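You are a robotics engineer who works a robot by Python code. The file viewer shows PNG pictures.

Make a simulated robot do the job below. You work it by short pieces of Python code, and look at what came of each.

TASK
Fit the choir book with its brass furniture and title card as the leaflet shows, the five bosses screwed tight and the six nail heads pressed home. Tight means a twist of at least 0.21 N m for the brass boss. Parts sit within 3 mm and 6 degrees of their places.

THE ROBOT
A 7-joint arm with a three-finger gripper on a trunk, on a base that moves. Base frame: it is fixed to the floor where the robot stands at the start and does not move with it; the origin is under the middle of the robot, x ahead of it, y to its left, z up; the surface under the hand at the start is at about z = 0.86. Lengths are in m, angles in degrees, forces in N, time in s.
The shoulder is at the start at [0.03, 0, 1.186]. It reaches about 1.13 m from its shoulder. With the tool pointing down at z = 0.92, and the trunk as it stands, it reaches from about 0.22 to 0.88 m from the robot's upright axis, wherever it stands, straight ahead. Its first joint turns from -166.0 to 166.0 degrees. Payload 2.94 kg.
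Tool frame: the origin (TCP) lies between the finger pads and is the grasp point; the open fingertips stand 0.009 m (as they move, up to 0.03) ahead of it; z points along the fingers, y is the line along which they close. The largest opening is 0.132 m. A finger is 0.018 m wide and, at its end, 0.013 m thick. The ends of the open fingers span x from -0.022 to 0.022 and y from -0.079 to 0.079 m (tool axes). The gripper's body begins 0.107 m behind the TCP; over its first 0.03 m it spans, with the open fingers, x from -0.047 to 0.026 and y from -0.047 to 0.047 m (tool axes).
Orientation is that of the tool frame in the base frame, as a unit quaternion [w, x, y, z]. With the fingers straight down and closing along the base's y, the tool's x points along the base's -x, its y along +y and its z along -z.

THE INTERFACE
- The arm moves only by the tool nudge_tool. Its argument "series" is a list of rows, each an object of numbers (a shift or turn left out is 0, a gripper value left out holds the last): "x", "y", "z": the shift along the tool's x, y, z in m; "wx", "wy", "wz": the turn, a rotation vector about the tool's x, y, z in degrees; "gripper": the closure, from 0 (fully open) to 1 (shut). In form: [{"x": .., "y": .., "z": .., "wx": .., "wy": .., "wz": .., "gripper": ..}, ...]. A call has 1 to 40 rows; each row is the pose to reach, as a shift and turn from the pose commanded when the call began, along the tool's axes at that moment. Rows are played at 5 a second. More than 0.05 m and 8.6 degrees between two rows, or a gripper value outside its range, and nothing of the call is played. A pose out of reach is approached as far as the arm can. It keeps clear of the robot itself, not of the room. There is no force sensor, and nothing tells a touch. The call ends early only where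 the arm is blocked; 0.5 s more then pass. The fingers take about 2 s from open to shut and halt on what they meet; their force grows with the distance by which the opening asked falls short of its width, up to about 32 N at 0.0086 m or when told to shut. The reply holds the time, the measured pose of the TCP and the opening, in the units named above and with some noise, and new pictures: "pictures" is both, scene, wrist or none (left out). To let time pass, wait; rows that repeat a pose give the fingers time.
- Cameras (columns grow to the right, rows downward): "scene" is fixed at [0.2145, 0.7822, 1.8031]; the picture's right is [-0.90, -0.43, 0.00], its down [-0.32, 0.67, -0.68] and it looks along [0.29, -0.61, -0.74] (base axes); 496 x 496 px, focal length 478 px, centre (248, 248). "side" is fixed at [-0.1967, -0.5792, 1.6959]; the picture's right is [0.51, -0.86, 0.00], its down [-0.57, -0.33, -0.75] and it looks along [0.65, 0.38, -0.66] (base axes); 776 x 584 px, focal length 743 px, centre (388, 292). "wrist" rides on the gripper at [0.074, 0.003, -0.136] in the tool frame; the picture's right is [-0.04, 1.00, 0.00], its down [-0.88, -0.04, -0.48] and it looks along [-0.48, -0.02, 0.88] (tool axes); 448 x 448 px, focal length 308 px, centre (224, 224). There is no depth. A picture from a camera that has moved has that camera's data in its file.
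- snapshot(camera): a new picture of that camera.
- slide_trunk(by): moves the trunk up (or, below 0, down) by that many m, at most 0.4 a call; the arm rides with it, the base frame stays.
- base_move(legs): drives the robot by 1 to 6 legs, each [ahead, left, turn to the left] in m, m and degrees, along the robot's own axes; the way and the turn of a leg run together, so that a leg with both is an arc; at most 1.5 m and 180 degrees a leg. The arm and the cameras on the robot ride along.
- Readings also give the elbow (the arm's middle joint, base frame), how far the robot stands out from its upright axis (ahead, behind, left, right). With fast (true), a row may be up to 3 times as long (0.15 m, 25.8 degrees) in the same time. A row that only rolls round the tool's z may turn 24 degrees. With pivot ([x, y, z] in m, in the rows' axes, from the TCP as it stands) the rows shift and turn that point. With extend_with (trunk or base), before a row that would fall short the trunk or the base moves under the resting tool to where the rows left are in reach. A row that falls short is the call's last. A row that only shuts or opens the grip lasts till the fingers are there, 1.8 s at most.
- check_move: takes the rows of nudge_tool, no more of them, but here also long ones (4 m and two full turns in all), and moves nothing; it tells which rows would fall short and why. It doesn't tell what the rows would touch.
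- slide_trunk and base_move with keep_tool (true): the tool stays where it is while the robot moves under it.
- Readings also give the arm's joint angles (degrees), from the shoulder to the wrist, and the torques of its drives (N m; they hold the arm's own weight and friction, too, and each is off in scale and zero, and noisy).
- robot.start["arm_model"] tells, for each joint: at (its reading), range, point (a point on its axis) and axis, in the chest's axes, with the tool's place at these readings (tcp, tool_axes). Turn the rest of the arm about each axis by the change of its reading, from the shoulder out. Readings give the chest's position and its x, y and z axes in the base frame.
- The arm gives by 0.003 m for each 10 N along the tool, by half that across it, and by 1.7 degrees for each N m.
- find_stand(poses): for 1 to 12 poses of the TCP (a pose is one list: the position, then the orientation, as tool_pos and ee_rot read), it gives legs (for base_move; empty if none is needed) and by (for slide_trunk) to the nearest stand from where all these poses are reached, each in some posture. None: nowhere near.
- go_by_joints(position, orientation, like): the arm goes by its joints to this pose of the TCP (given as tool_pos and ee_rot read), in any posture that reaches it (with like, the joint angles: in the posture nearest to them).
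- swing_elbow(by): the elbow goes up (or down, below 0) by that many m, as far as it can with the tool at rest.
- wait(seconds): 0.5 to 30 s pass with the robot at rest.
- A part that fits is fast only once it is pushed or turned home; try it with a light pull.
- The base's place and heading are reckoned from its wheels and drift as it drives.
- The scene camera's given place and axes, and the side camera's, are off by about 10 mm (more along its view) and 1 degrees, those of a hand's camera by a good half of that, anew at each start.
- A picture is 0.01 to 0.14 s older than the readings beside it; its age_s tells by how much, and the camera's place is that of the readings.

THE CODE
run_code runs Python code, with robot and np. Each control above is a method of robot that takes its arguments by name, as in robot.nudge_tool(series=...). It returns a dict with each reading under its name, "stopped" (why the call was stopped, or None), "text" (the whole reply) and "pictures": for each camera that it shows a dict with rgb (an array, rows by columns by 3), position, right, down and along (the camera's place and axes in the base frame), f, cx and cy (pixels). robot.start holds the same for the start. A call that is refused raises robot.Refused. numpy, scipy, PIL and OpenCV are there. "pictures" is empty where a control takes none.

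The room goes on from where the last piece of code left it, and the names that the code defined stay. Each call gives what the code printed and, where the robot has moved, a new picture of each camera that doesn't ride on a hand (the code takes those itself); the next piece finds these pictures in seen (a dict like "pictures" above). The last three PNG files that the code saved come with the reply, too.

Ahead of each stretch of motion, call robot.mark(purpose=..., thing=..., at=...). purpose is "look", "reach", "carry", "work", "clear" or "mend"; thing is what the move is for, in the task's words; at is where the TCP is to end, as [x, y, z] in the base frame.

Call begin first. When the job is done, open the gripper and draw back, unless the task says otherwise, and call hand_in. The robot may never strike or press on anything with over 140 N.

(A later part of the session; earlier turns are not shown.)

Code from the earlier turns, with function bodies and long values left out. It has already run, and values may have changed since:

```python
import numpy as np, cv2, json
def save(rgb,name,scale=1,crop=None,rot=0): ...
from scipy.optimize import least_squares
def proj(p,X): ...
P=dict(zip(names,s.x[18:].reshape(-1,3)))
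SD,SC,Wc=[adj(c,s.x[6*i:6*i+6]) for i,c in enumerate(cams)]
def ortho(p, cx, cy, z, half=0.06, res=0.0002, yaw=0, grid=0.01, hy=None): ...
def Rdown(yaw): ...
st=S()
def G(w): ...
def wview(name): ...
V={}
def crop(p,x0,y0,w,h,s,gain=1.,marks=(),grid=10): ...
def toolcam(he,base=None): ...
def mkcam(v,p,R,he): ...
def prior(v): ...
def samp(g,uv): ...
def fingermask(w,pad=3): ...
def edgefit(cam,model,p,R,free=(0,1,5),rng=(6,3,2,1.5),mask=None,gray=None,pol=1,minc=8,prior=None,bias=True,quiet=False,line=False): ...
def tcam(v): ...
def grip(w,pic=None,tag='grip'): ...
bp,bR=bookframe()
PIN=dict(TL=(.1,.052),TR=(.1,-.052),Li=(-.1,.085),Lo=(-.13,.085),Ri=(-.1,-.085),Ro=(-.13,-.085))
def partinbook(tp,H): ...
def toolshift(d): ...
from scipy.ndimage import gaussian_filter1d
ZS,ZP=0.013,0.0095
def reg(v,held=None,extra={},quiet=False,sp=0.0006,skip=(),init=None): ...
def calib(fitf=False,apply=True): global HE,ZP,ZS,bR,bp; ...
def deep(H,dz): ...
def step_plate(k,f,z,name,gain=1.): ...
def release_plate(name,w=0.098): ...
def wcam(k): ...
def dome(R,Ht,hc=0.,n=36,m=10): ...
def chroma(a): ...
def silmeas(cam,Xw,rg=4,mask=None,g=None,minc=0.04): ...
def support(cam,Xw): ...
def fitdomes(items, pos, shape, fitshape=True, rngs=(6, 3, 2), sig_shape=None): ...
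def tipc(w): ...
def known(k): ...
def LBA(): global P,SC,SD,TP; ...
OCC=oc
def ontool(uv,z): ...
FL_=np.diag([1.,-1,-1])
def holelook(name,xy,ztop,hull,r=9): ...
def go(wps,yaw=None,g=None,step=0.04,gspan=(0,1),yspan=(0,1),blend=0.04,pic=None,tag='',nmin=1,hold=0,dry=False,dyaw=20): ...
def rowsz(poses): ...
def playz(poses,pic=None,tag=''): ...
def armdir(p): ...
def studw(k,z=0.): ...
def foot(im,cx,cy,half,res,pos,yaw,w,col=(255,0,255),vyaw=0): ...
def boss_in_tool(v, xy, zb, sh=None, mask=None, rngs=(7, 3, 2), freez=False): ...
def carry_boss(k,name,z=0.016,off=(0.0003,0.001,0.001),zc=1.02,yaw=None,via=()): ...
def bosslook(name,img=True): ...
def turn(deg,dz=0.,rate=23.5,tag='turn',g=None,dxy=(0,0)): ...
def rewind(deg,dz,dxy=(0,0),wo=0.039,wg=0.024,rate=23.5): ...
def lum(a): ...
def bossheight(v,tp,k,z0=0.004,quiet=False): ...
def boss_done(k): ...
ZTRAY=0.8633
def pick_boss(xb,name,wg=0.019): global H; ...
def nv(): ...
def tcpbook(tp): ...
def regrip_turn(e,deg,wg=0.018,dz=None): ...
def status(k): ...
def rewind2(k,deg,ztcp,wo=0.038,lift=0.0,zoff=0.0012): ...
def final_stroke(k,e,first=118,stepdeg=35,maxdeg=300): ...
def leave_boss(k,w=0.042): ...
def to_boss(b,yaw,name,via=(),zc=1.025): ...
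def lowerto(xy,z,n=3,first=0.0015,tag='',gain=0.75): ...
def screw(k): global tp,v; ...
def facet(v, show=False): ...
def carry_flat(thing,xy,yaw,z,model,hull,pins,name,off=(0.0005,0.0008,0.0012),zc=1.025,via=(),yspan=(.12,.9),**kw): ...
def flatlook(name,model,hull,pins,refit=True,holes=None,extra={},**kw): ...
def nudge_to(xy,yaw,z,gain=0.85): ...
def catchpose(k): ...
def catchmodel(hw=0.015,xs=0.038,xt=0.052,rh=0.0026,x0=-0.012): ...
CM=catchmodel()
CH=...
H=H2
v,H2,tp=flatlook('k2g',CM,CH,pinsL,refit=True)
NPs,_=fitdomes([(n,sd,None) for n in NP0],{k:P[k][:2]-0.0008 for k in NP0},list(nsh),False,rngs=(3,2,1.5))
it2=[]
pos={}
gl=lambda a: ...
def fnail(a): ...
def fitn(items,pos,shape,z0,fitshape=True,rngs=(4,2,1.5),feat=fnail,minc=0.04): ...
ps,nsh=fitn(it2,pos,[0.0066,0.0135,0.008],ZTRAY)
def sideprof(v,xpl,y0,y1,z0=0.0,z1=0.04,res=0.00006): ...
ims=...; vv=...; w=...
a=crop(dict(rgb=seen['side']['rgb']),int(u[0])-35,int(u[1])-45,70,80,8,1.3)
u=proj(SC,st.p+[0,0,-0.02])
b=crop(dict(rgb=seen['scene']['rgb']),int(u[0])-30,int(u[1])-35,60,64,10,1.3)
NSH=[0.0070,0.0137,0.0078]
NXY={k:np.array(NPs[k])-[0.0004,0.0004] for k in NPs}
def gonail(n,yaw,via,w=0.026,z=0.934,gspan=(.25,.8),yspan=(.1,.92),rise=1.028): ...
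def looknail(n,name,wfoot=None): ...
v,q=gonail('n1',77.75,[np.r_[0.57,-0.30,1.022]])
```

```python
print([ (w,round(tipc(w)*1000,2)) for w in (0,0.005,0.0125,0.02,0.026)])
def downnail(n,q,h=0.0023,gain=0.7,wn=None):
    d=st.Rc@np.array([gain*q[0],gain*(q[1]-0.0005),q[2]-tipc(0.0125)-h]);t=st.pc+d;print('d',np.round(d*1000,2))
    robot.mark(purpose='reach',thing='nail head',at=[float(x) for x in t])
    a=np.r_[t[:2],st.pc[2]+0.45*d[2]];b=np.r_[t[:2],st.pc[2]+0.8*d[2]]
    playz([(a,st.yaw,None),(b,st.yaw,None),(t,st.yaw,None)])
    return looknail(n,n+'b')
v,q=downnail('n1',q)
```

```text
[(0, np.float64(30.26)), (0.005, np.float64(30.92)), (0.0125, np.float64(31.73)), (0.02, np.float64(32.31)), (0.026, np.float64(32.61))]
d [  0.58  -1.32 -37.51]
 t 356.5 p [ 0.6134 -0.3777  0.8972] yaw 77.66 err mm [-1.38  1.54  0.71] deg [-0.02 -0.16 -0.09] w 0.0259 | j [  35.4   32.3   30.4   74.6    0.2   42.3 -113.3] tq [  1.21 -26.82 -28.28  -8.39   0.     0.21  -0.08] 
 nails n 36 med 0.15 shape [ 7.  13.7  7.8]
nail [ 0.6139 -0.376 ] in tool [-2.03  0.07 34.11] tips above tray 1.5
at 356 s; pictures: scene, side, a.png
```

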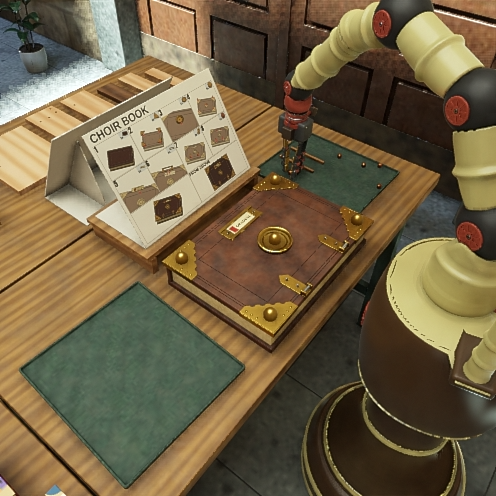

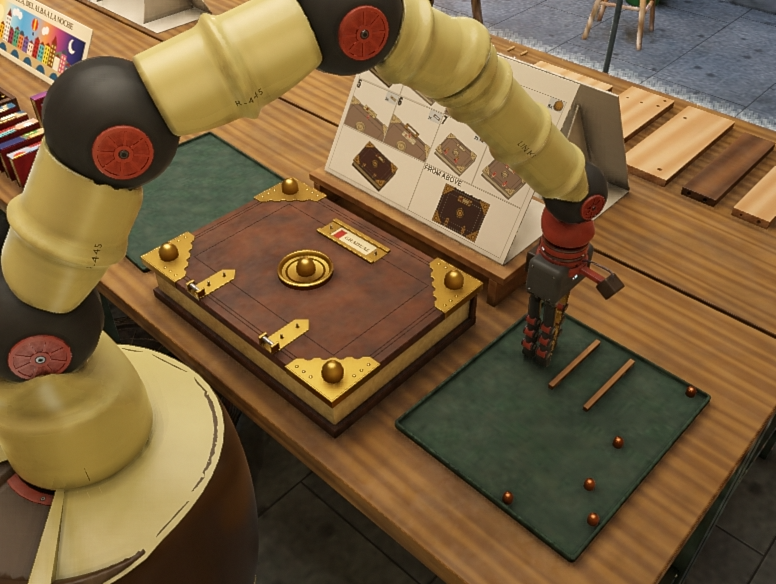

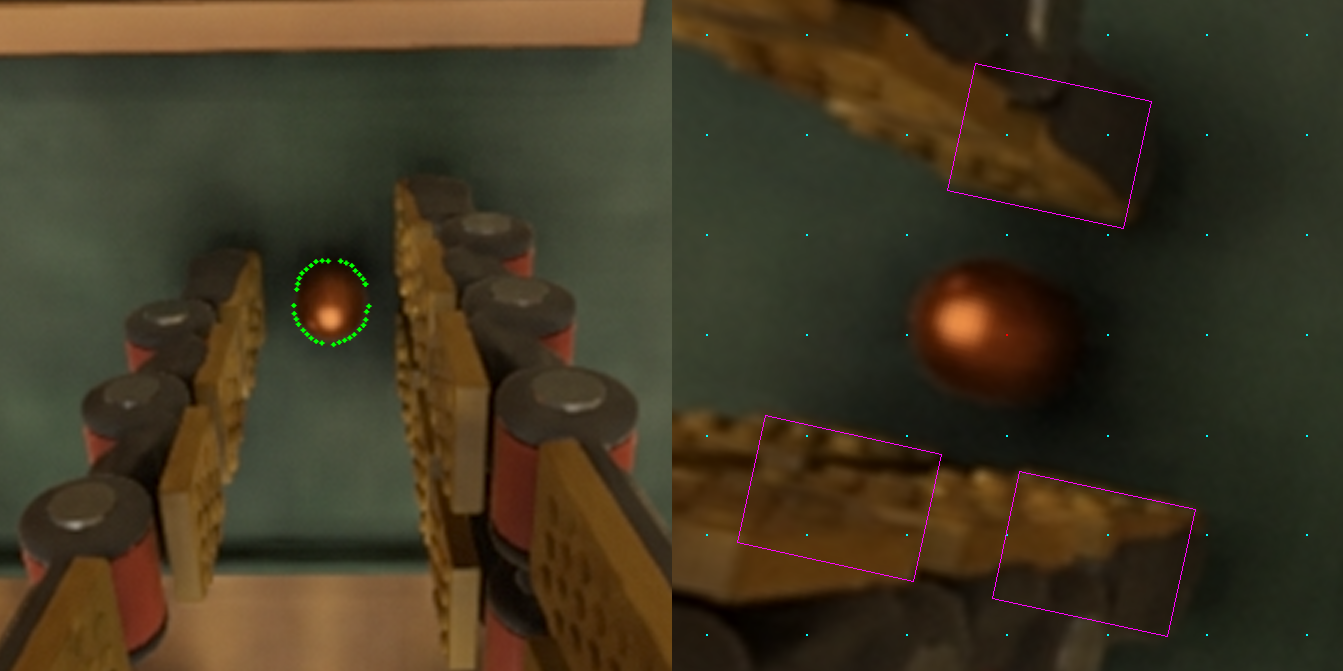

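```python
t=toolshift([-0.0013,-0.0002,0])
playz([(t,st.yaw,G(0.020))])
v,q=looknail('n1','n1c')
```

```text
t 357.3 p [ 0.6144 -0.3771  0.8983] yaw 77.66 err mm [-0.85  0.91  1.81] deg [ 0.07 -0.09 -0.09] w 0.0199 | j [  35.3   32.4   30.3   74.5    0.2   42.5 -113.2] tq [  0.9  -26.77 -28.41  -8.64   0.02   0.2   -0.07] 
 nails n 33 med 0.22 shape [ 7.  13.7  7.8]
nail [ 0.6146 -0.3761] in tool [-1.    0.66 34.69] tips above tray 2.4
at 357 s; pictures: scene, side, a.png
```

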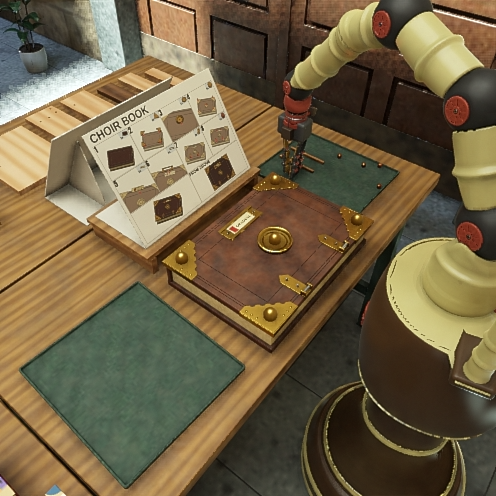

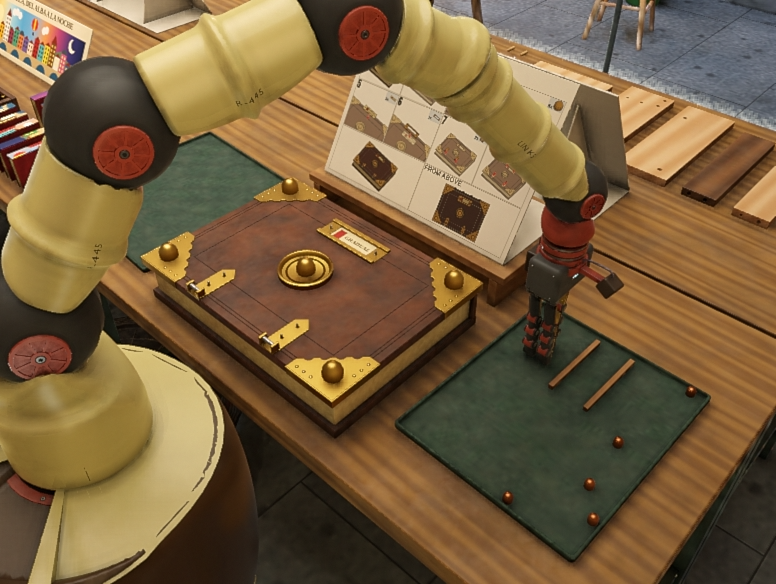

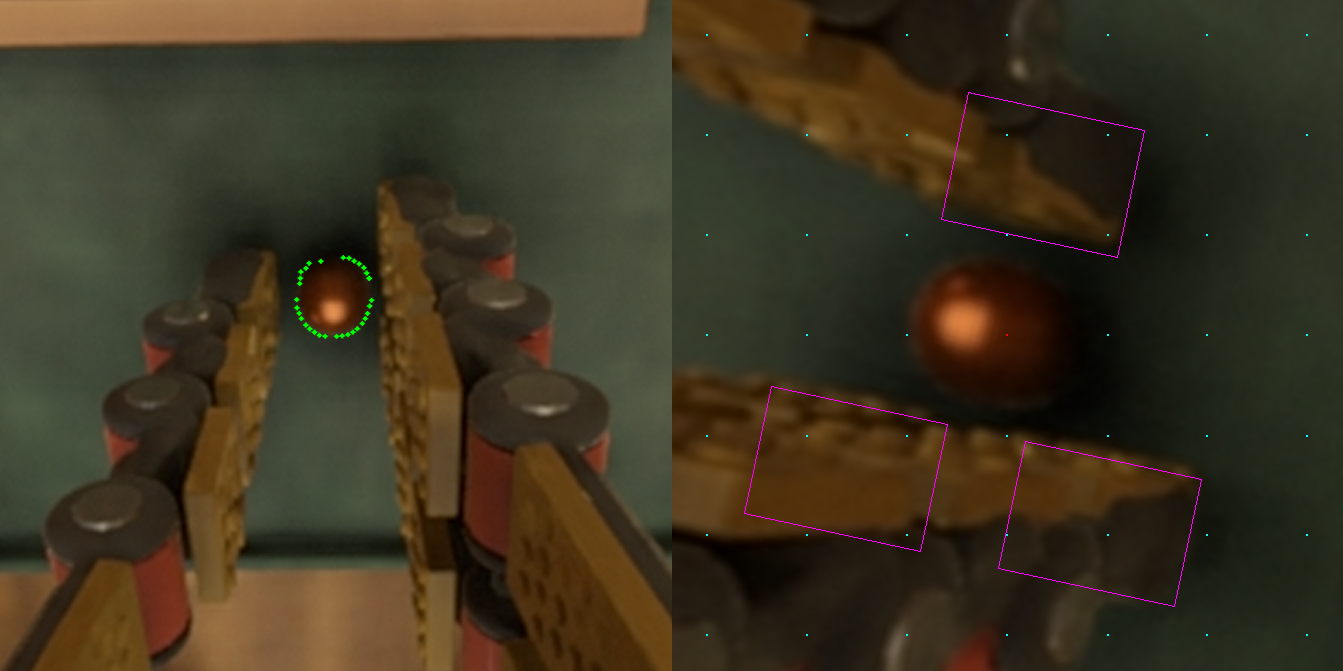

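```python
t=toolshift([-0.0007,0,0.0004])
playz([(t,st.yaw,None),(t,st.yaw,1.0)],tag='grip')
v,q=looknail('n1','n1d')
save(crop(v,190,165,70,70,12,1.4,st.dbg),'b.png')
```

```text
grip t 358.4 p [ 0.6143 -0.3767  0.8982] yaw 77.66 err mm [-1.1   0.62  2.11] deg [ 0.25  0.05 -0.09] w 0.0128 | j [  35.3   32.4   30.3   74.5    0.2   42.6 -113.2] tq [  0.83 -27.19 -28.27  -8.38  -0.03   0.07   0.  ] 
 nails n 16 med 0.39 shape [ 7.  13.7  7.8]
nail [ 0.615  -0.3759] in tool [-0.86  0.11 34.57] tips above tray 2.8
at 358 s; pictures: scene, side, a.png, b.png
```

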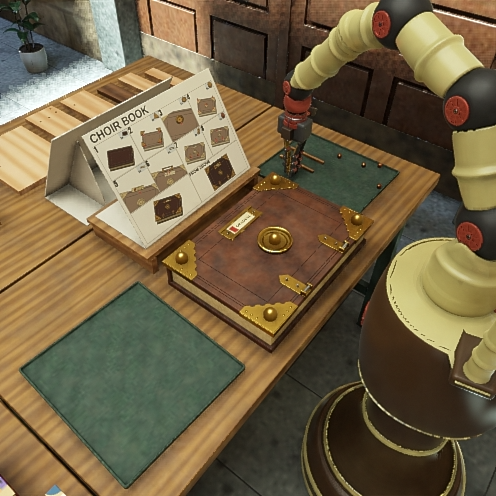

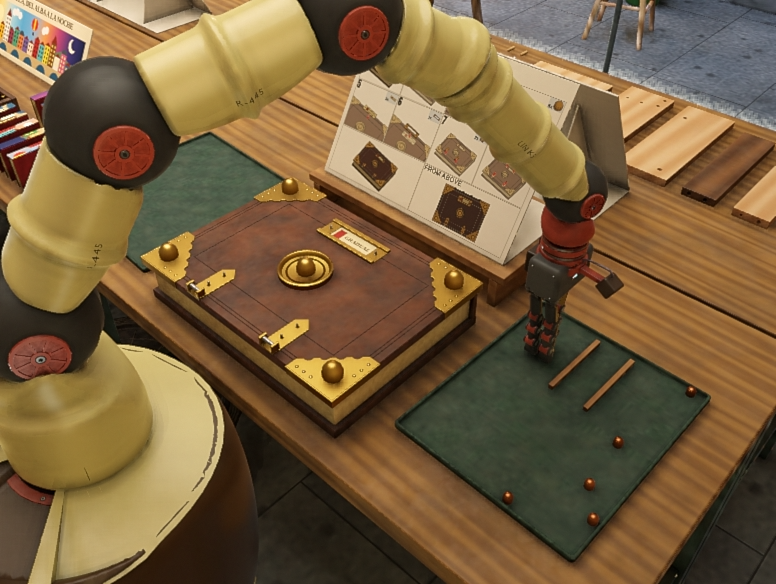

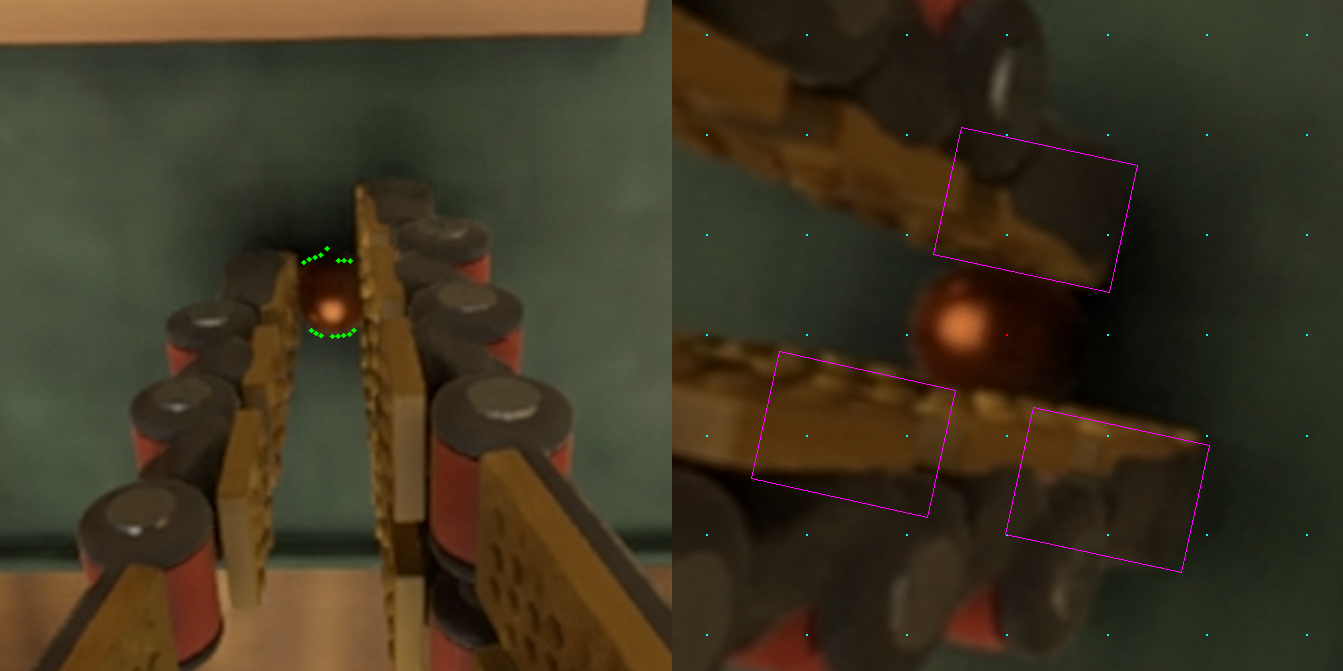

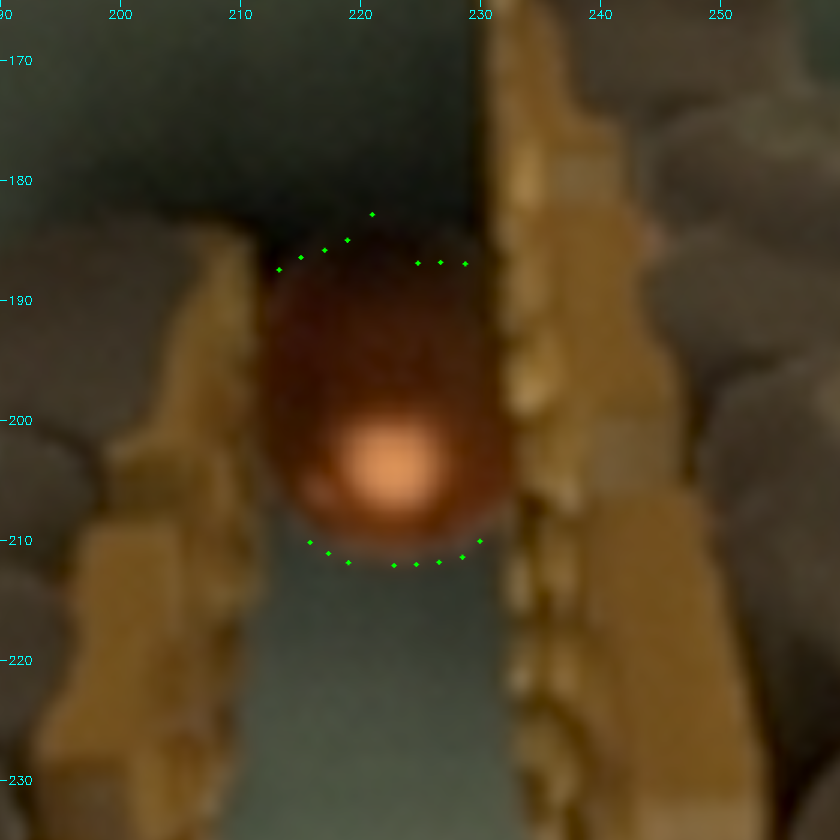

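```python
NHULL=dome(0.0072,0.014,0.008,n=12,m=4)
def nail_in_tool(v,q0,feat=lum,rngs=(4,2,1.5),mask=None,minc=0.08):
    tc=tcam(v);D=dome(*NSH)*[1,1,-1];x=np.array(q0,float);m=fingermask(v['w'],1) if mask is None else mask
    for rg in rngs:
        ok,h,e=silmeas(tc,D+x,rg,m,g=feat(v['rgb']),minc=minc)
        so=least_squares(lambda y:np.r_[(support(tc,D+np.r_[y[:2],x[2]])-h+y[2]*1000)[ok]/.4,y[2]*1000/0.6],np.r_[x[:2],0],loss='soft_l1',x_scale=1e-3);x[:2]=so.x[:2]
    print(' nail in tool',np.round(x*1000,2),'bias px %.2f'%(so.x[2]*1000),'n',ok.sum(),'med %.2f'%(np.median(np.abs(so.fun))*.4));return x,[(*q,(0,255,0)) for q in e[ok]]
def naillook(name,pin,refit=True):
    global H,tp
    v=wview(name) if isinstance(name,str) else name;dbg=[]
    if refit:
        x,dbg=nail_in_tool(v,H[0]);H=(x,FL_)
    tp=reg(v,NHULL@H[1].T+H[0]);pb,_=partinbook(tp,H);print('nail base - pin (book) mm',np.round((pb-[*PIN[pin],0])*1000,2))
    c=mkcam(v,*tp,HE);mk=[(*proj(c,bp+bR@[*xy,ZP]),(255,0,0)) for xy in PIN.values()]
    save(np.hstack([crop(v,0,0,448,448,1.5,1,st.dbg+mk,grid=0),crop(v,180,155,84,84,8,1.3,dbg+mk)]),'b.png')
    return v,pb
def carrynail(pin,yaw,name,via=(),z=0.0140,off=(0.0007,0.0009,0.0015),yspan=(.12,.9),zc=1.022):
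    t=bp+bR@[*PIN[pin],z]-Rdown(yaw)@H[0]-off
    robot.mark(purpose='carry',thing='nail head',at=[float(t[0]),float(t[1]),float(bp[2]+0.037)])
    go([np.r_[st.pc[:2],zc+0.008]]+list(via)+[np.r_[t[:2],zc],t],yaw=yaw,step=0.044,blend=0.03,yspan=yspan,dyaw=8.3)
    return naillook(name,pin)
H=(np.array([-0.0005,0.0004,0.0346]),FL_)
v,pb=carrynail('Li',77.75,'n1e')
```

```text
t 362.9 p [0.4396 0.0918 0.9909] yaw 77.66 err mm [ 1.7  -0.79  0.62] deg [ 0.09  0.07 -0.09] w 0.0128 | j [-14.3  -9.6  39.1 117.6   0.2  32.7 -63.6] tq [  1.05 -11.67 -20.99  -7.45  -0.06   0.04   0.04] 
 nail in tool [ 0.1   1.08 34.6 ] bias px -0.31 n 17 med 0.42
 reg n1e n 191 med 0.10 {} -prior [-0.07 -0.03 -0.26] [-0.   -0.01  0.02] sd [0.12 0.33 0.29] -cmd [ 2.02 -0.36  0.31]
nail base - pin (book) mm [ 0.84 -1.5  12.81]
at 363 s; pictures: scene, side, b.png
```

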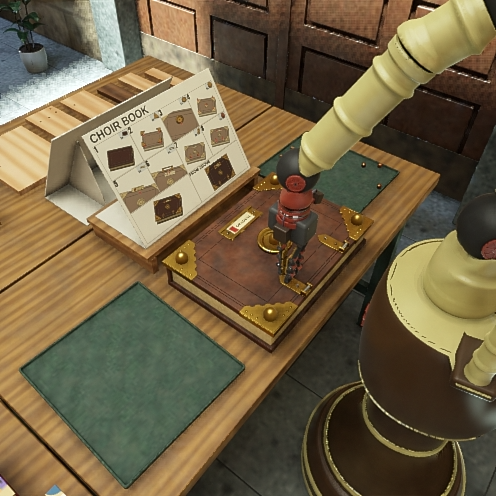

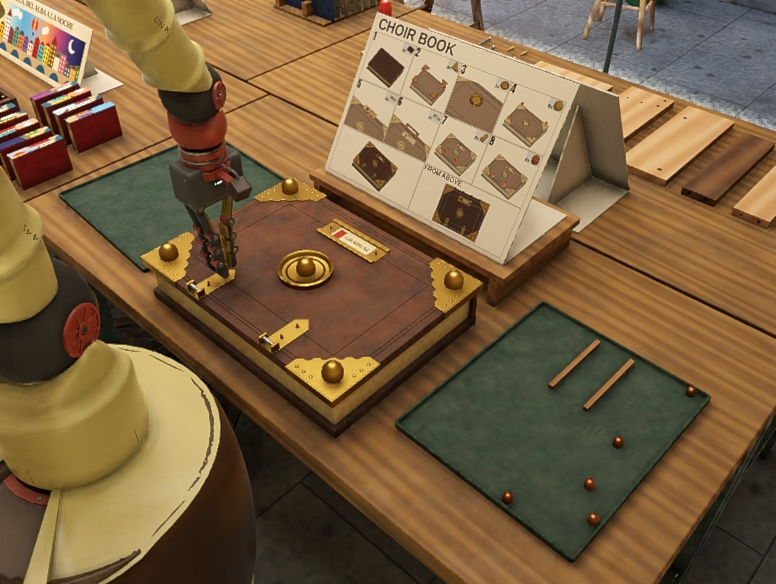

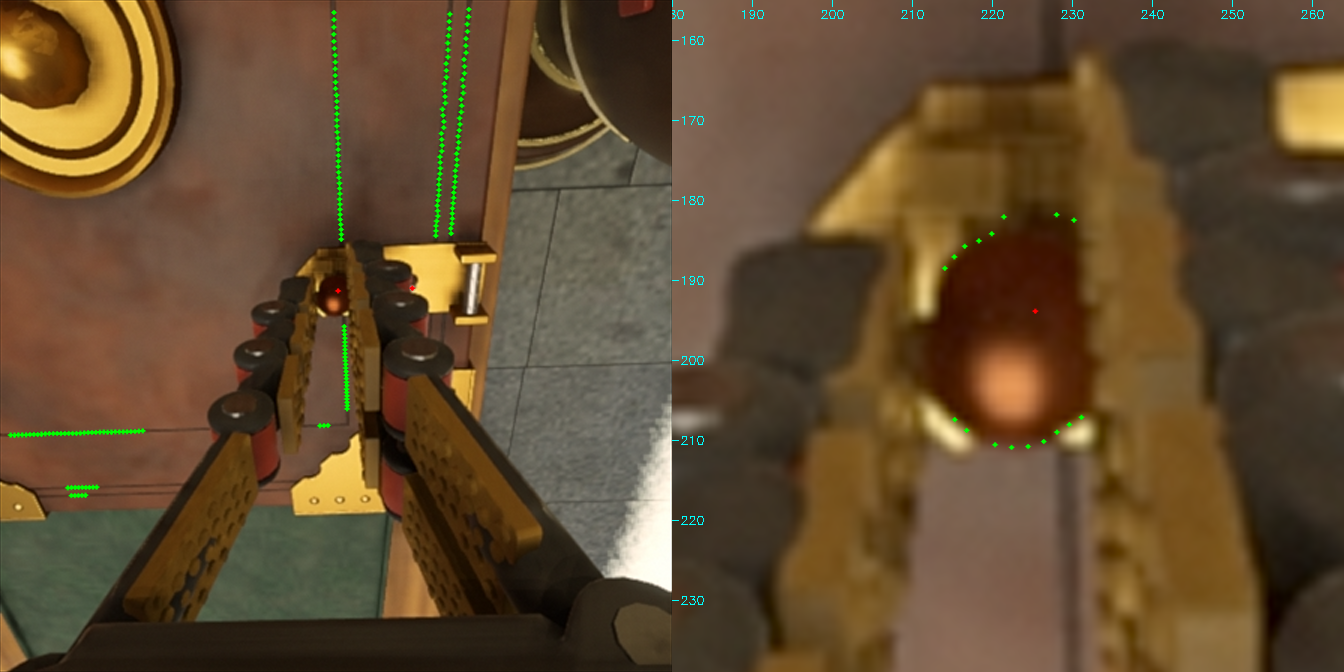

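```python
def hilite(v,u0=(222.5,203),r=7):
    a=np.asarray(v['rgb']).astype(np.float32);g=a[...,1]+a[...,2];u=np.array(u0,float)
    for _ in range(4):
        Y,X=np.mgrid[0:448,0:448]+0.5;m=((X-u[0])**2+(Y-u[1])**2)<r*r
        w=np.clip(g-0.6*g[m&(a[...,0]>a[...,1]*1.2)].max(),0,None)*m*(a[...,0]>a[...,1]*1.2);u=np.array([(w*X).sum(),(w*Y).sum()])/w.sum();r=4.5
    return u
def lowedge(v,uc,feat=fnail):
    g=np.ascontiguousarray(feat(v['rgb']),np.float32);ys=np.arange(uc[1]+3,uc[1]+14,0.05)
    pro=sum(samp(g,np.stack([np.full_like(ys,uc[0]+k),ys],-1)) for k in(-2,-1,0,1,2))/5
    d=-np.gradient(gaussian_filter1d(pro,10));return ys[d.argmax()]
frg=lambda a: np.asarray(a).astype(np.float32)[...,0]-np.asarray(a).astype(np.float32)[...,1]
for k,q0 in (('n1b',(-2.03,0.07,34.11)),('n1c',(-1.0,0.66,34.69)),('n1d',(-0.86,0.11,34.57)),('n1e',(0.1,1.08,34.6))):
    u=hilite(V[k]);D=dome(*NSH)*[1,1,-1]+np.array(q0)/1000;U=proj(toolcam(HE),D)
    print(k,'hl',u,'low',lowedge(V[k],u),lowedge(V[k],u,frg),lowedge(V[k],u,lum),'model u',U[:,0].min(),U[:,0].max(),'v',U[:,1].min(),U[:,1].max(), 'top',proj(toolcam(HE),np.array(q0)/1000-[0,0,NSH[1]]))
save(np.hstack([crop(V[k],203,175,40,45,8,1.5) for k in ('n1b','n1c','n1d','n1e')]),'a.png')
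```

```text
n1b hl [222.036  206.1446] low 214.74455657532545 213.49455657532516 218.84455657532638 model u 210.17558859189177 234.48272680246328 v 186.47600867873987 214.6672694113762 top [222.2582 207.2933]
n1c hl [223.0434 203.9546] low 212.40456047593602 211.4545604759358 215.90456047593682 model u 211.13033405817484 235.43806992977446 v 184.43025511259614 212.59591333224023 top [223.242  205.1434]
n1d hl [222.7874 203.9706] low 212.2706413320909 211.22064133209065 215.72064133209167 model u 210.1537051027959 234.48207369446658 v 184.31503167923228 212.50476012330103 top [222.2465 205.0418]
n1e hl [222.3067 203.561 ] low 212.0610249980864 207.61102499808538 210.8110249980861 model u 211.74134921480587 236.13430316202215 v 182.6937066644432 210.93524102252843 top [223.9151 203.3928]
at 363 s; pictures: a.png
```

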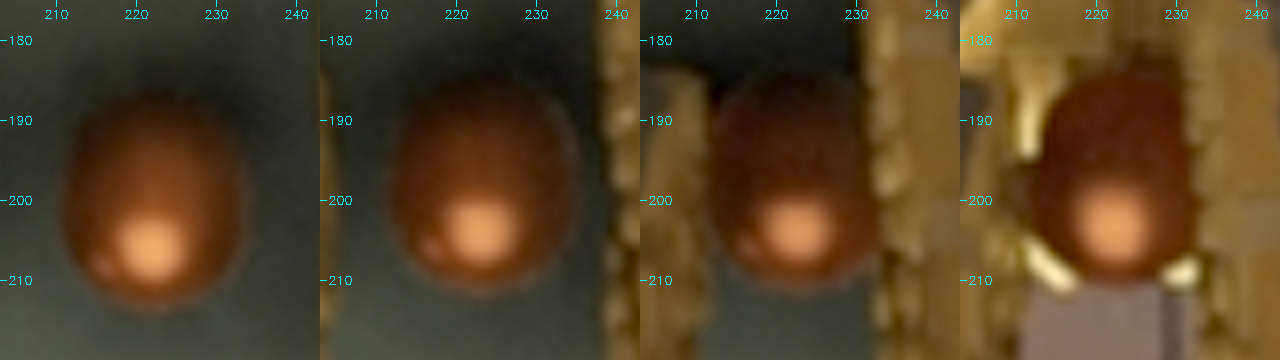

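```python
H=(np.array([-0.0008,0.0005,0.0346]),FL_)
def offs(pin): return partinbook(tp,H)[0]-[*PIN[pin],0]
e=offs('Li');print(e*1000)
def easeover(pin,name,z=0.0112,gain=0.65,aim=(0,0)):
    e=offs(pin);d=bR@np.r_[-gain*(e[:2]-aim),z-e[2]];print('d',np.round(d*1000,2))
    go([st.pc+d],step=0.004)
    return naillook(name,pin,refit=False)
v,pb=easeover('Li','n1f',z=0.0115)
```

```text
[ 1.4158 -0.6001 12.8141]
d [-0.82  0.58 -1.31]
 t 364.0 p [0.4372 0.0955 0.9897] yaw 77.66 err mm [0.11 2.33 0.73] deg [ 0.09  0.07 -0.09] w 0.0128 | j [-14.6  -9.8  39.1 117.9   0.1  32.6 -63.3] tq [  0.36 -12.04 -21.28  -7.05  -0.04   0.05  -0.02] 
 reg n1f n 192 med 0.11 {} -prior [ 1.1  -0.66 -0.2 ] [-0.01 -0.01  0.02] sd [0.12 0.33 0.29] -cmd [1.05 0.59 1.07]
nail base - pin (book) mm [-0.62  0.46 12.25]
at 364 s; pictures: scene, side, b.png
```

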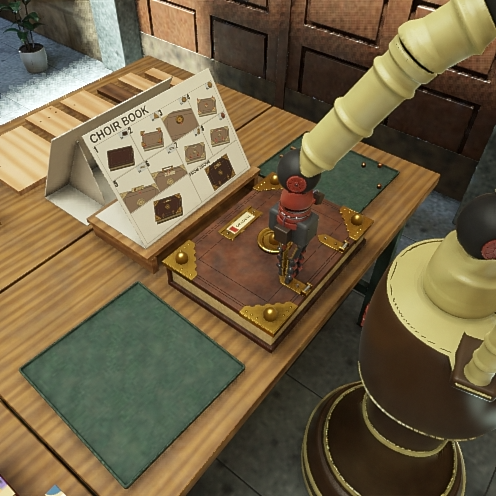

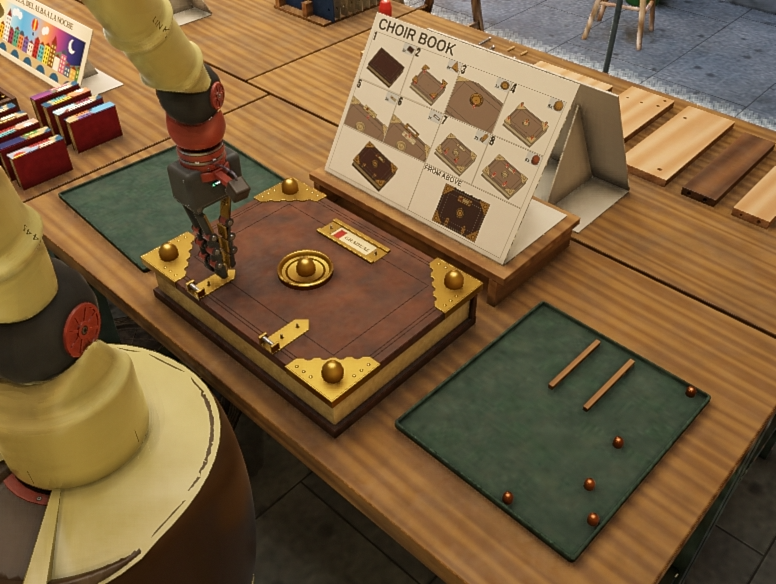

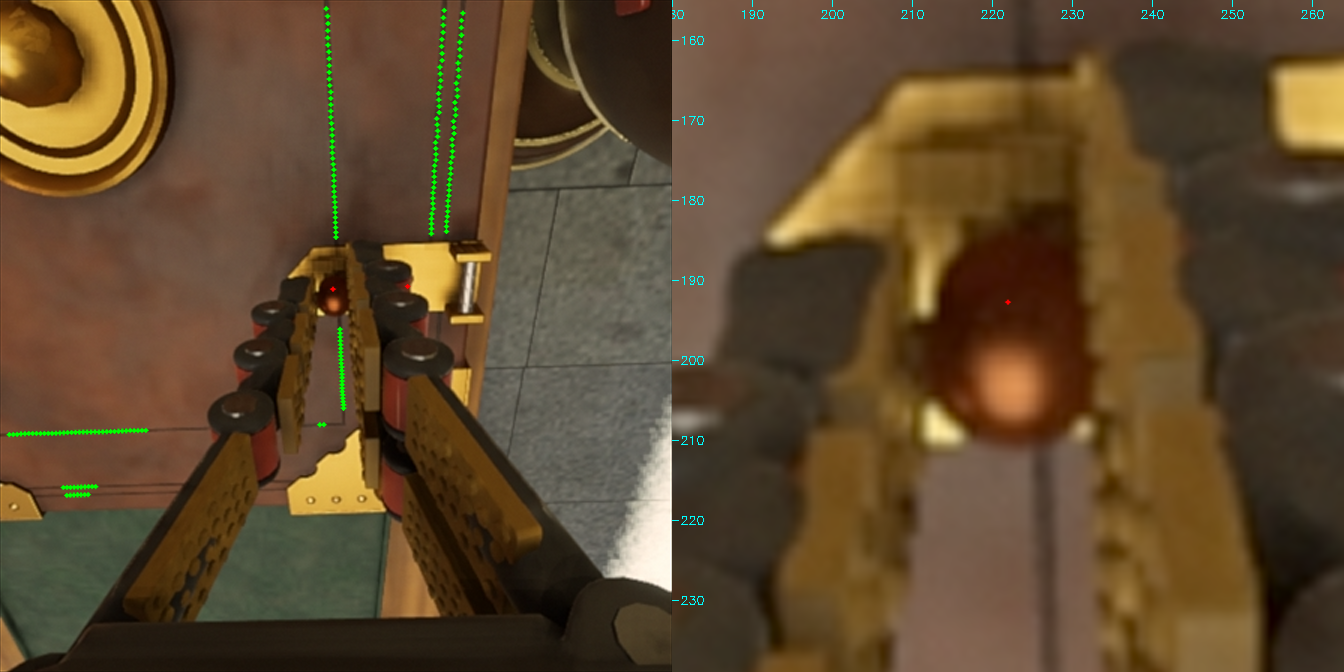

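```python
tq0=st.tq.copy()
d=bR@np.array([0.0002,-0.0002,0]);a=st.pc+d+[0,0,-0.0015];t=st.pc+d+[0,0,-0.0060]
playz([(a,st.yaw,None),((a+t)/2,st.yaw,None),(t,st.yaw,None)])
v,pb=naillook('n1g','Li',refit=False);print(hilite(v),st.tq-tq0)
```

```text
t 365.0 p [0.4375 0.0939 0.9832] yaw 77.66 err mm [0.26 0.97 0.23] deg [ 0.09  0.07 -0.09] w 0.0128 | j [-14.5  -9.2  39.6 117.7   0.2  31.8 -63.4] tq [  0.72 -12.33 -20.89  -7.06  -0.08   0.08   0.01] 
 reg n1g n 187 med 0.11 {} -prior [ 1.15 -0.58 -0.21] [-0.02 -0.01  0.02] sd [0.11 0.33 0.27] -cmd [1.26 0.31 1.04]
nail base - pin (book) mm [-0.19  0.04  6.23]
[222.3958 203.7127] [ 0.36 -0.29  0.39 -0.01 -0.04  0.03  0.03]
at 365 s; pictures: scene, side, b.png
```

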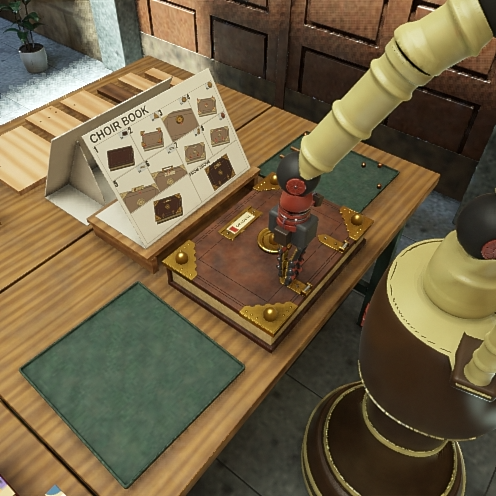

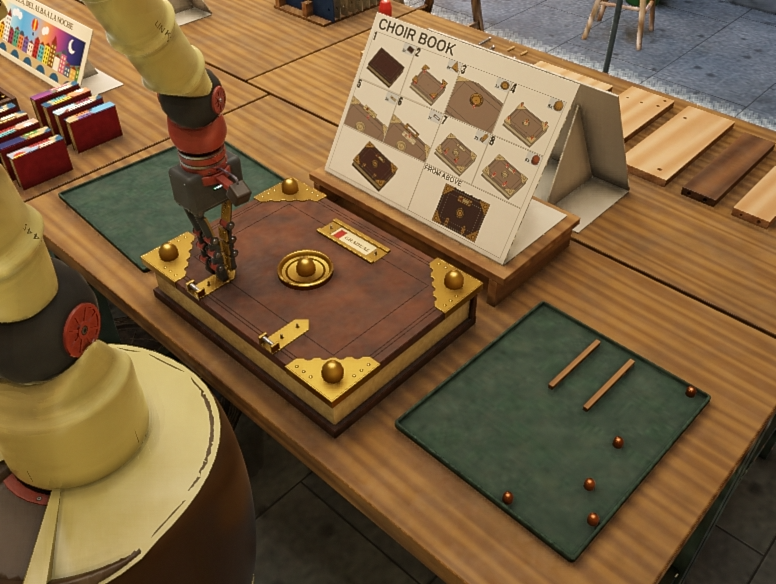

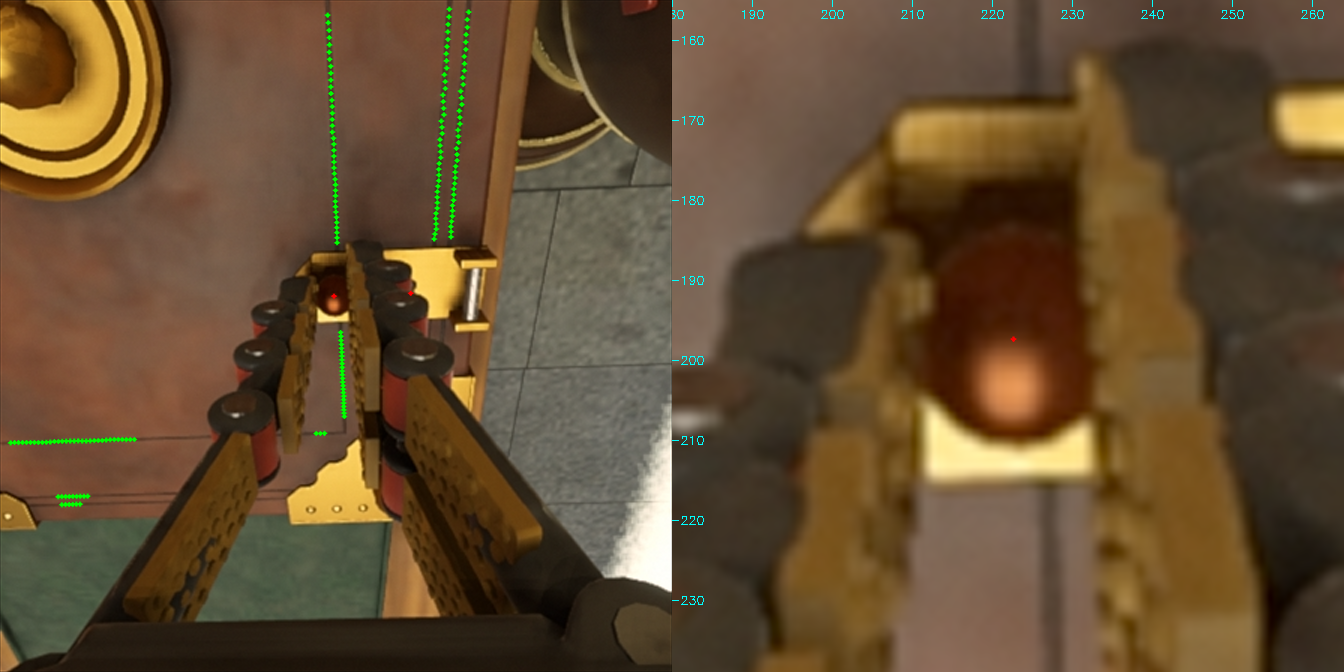

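```python
robot.mark(purpose='work',thing='nail head',at=[float(st.pc[0]),float(st.pc[1]),float(bp[2]+0.0024+H[0][2])])
tq0=st.tq.copy();z0c=st.pc[2];z0a=tp[0][2]
def pressinfo(name,pin):
    v,pb=naillook(name,pin,refit=False);lag=(tp[0][2]-z0a)-(st.pc[2]-z0c)
    print('lag mm %.2f -> %.1f N'%(lag*1000,lag/0.0003),'hl',hilite(v),'low',lowedge(v,hilite(v),lum),'dtq',np.round(st.tq-tq0,2),'w',st.w);return v,pb
print('low',lowedge(v,hilite(v),lum))
go([st.pc+[0,0,-0.0075]],step=0.002)
v,pb=pressinfo('n1h','Li')
```

```text
low 210.3627160348998
 t 366.1 p [0.4377 0.0944 0.9808] yaw 77.66 err mm [0.46 1.47 5.33] deg [-0.02 -0.16 -0.09] w 0.0128 | j [-14.6  -8.9  39.9 117.6   0.1  31.1 -63.3] tq [  0.52  -9.12 -17.14  -5.4   -0.02   0.39   0.02] 
 reg n1h n 186 med 0.15 {} -prior [ 0.2  -0.41 -0.46] [-0.    0.02  0.  ] sd [0.11 0.33 0.27] -cmd [1.11 0.65 5.69]
nail base - pin (book) mm [-0.28  0.38  3.38]
lag mm 4.65 -> 15.5 N hl [222.345  203.7436] low 210.34358820138593 dtq [-0.2   3.21  3.75  1.66  0.06  0.31  0.01] w 0.0128
at 366 s; pictures: scene, side, b.png
```

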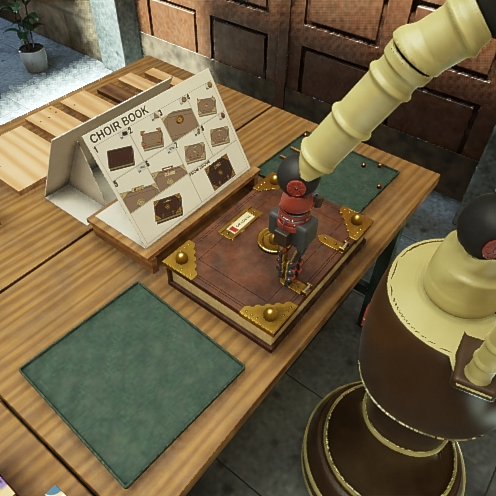

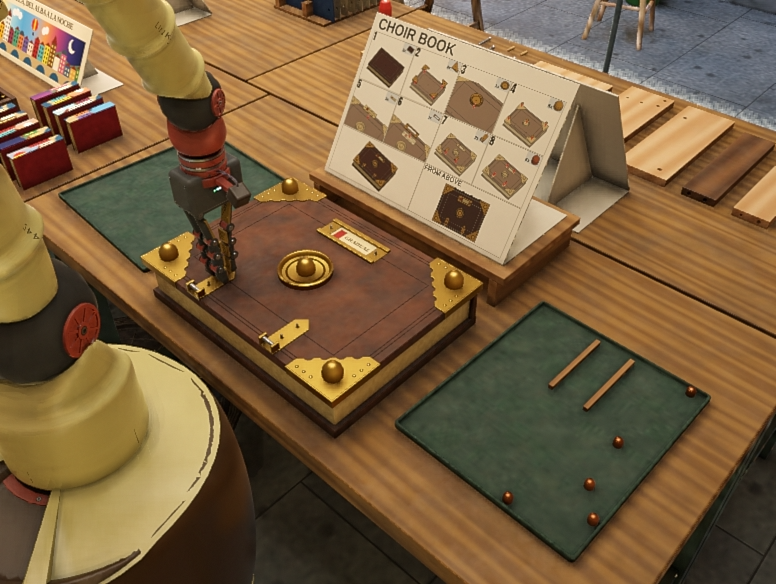

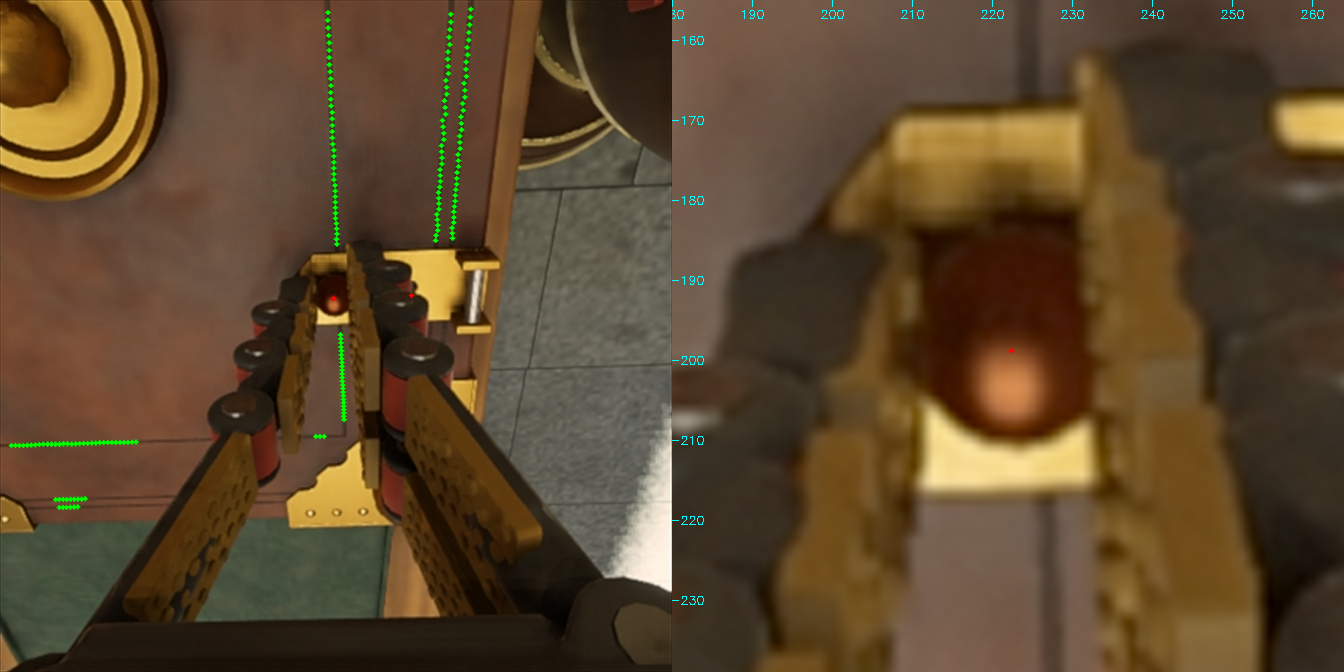

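```python
go([st.pc+[0,0,-0.005]],step=0.002)
v,pb=pressinfo('n1i','Li')
```

```text
t 366.9 p [0.438  0.0945 0.9803] yaw 77.82 err mm [0.76 1.57 9.83] deg [-0.02 -0.16  0.07] w 0.0128 | j [-14.7  -8.7  40.  117.4   0.   30.9 -63.1] tq [  1.28  -7.25 -12.45  -3.91   0.15  -0.24  -0.06] 
 reg n1i n 184 med 0.19 {} -prior [ 0.2  -0.23  0.18] [ 0.   -0.01 -0.04] sd [0.11 0.33 0.27] -cmd [1.52 0.96 9.58]
nail base - pin (book) mm [0.1  0.74 2.26]
lag mm 8.53 -> 28.4 N hl [222.5779 203.7726] low 210.42255939472759 dtq [ 0.56  5.08  8.44  3.15  0.23 -0.32 -0.07] w 0.0128
at 367 s; pictures: scene, side, b.png
```

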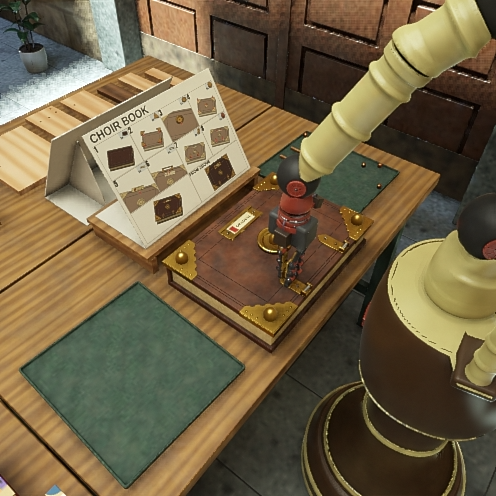

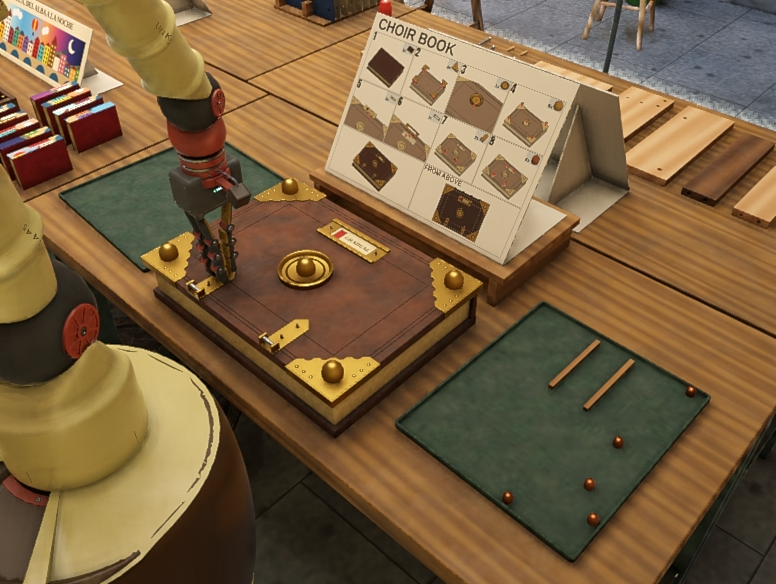

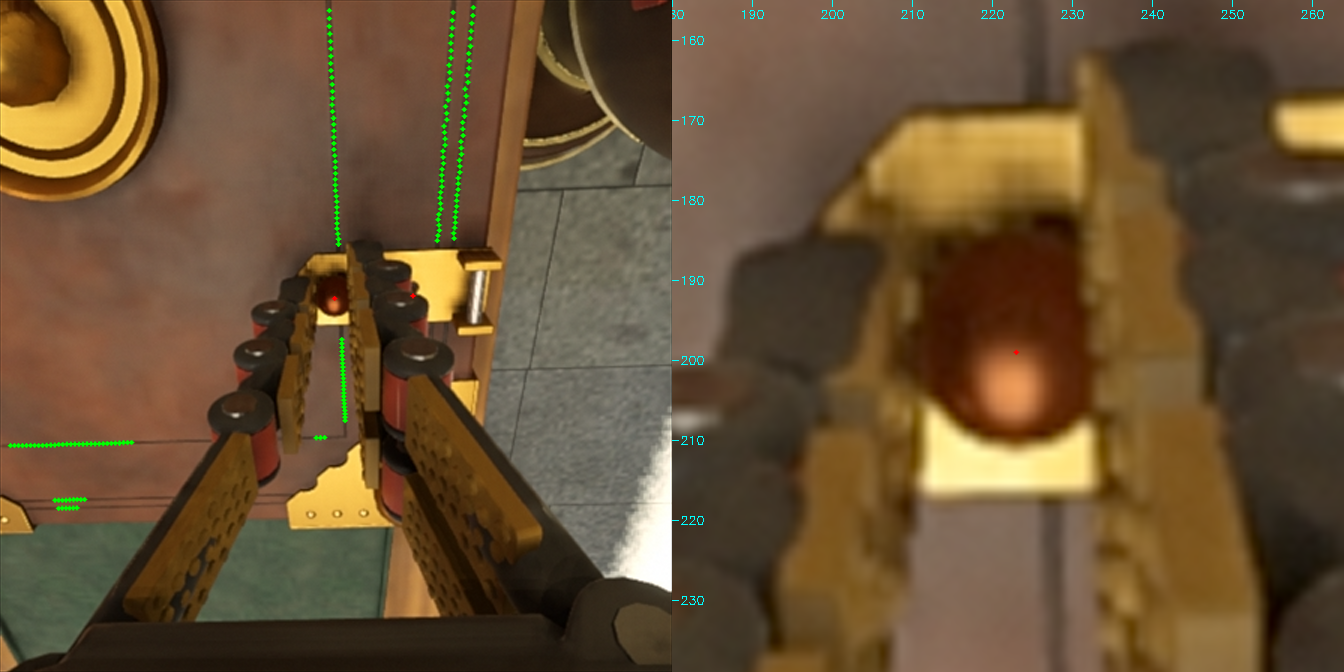

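```python
am=robot.start['arm_model'];print(am if len(str(am))<1500 else str(am)[:1500])
r=st.log[-1][3];print({k:r[k] for k in r if k!='text'})
```

```text
{'at': [26.28, 2.72, 14.95, 94.44, 0.06, 67.76, -26.31], 'range': [[-164.0, 164.0], [-84.0, 118.0], [-26.0, 95.0], [2.0, 147.0], [-164.0, 164.0], [-115.0, 115.0], [-172.0, 172.0]], 'point': [[0.0265, 0.0005, -0.1768], [0.0259, 0.0006, 0.0012], [0.0346, -0.004, 0.2245], [0.1303, -0.0515, 0.4253], [0.2541, -0.1126, 0.4146], [0.4876, -0.2278, 0.3098], [0.488, -0.2278, 0.2398]], 'axis': [[0.0035, -0.0005, -1.0], [0.4428, 0.8966, 0.0011], [0.4428, 0.8966, 0.0011], [0.4428, 0.8966, 0.0011], [0.832, -0.4104, -0.3733], [0.4431, 0.8964, 0.0021], [0.006, -0.0007, -1.0]], 'slides': [False, False, False, False, False, False, False], 'tcp': [0.4892, -0.228, 0.0418], 'tool_axes': [[-1.0, 0.0, -0.006], [0.0, 1.0, -0.0007], [0.006, -0.0007, -1.0]]}
{'stopped': None, 'time': 366.9, 'tool_pos': [0.438, 0.0945, 0.9803], 'ee_rot': [0.001, -0.628, 0.778, -0.001], 'grip_width': 0.0128, 'joint angles': [-14.7, -8.7, 40.0, 117.4, 0.0, 30.9, -63.1], 'joint torques': [1.28, -7.25, -12.45, -3.91, 0.15, -0.24, -0.06], 'elbow': [0.1942, 0.0291, 1.5809], "joints allow a turn about the tool's z of": [230.0, -110.0], 'trunk travel left (down, up)': [-0.25, 0.29], 'robot x, y, heading': [0.0471, 0.0024, -0.3], 'stands out': [0.448, 0.285, 0.276, 0.27], 'chest position': [0.0517, 0.0012, 1.1878], 'chest axes': [[1.0, -0.0003, -0.0013], [0.0003, 1.0, -0.0009], [0.0013, 0.0009, 1.0]]}
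at 367 s; pictures: none, as the robot has not moved
```

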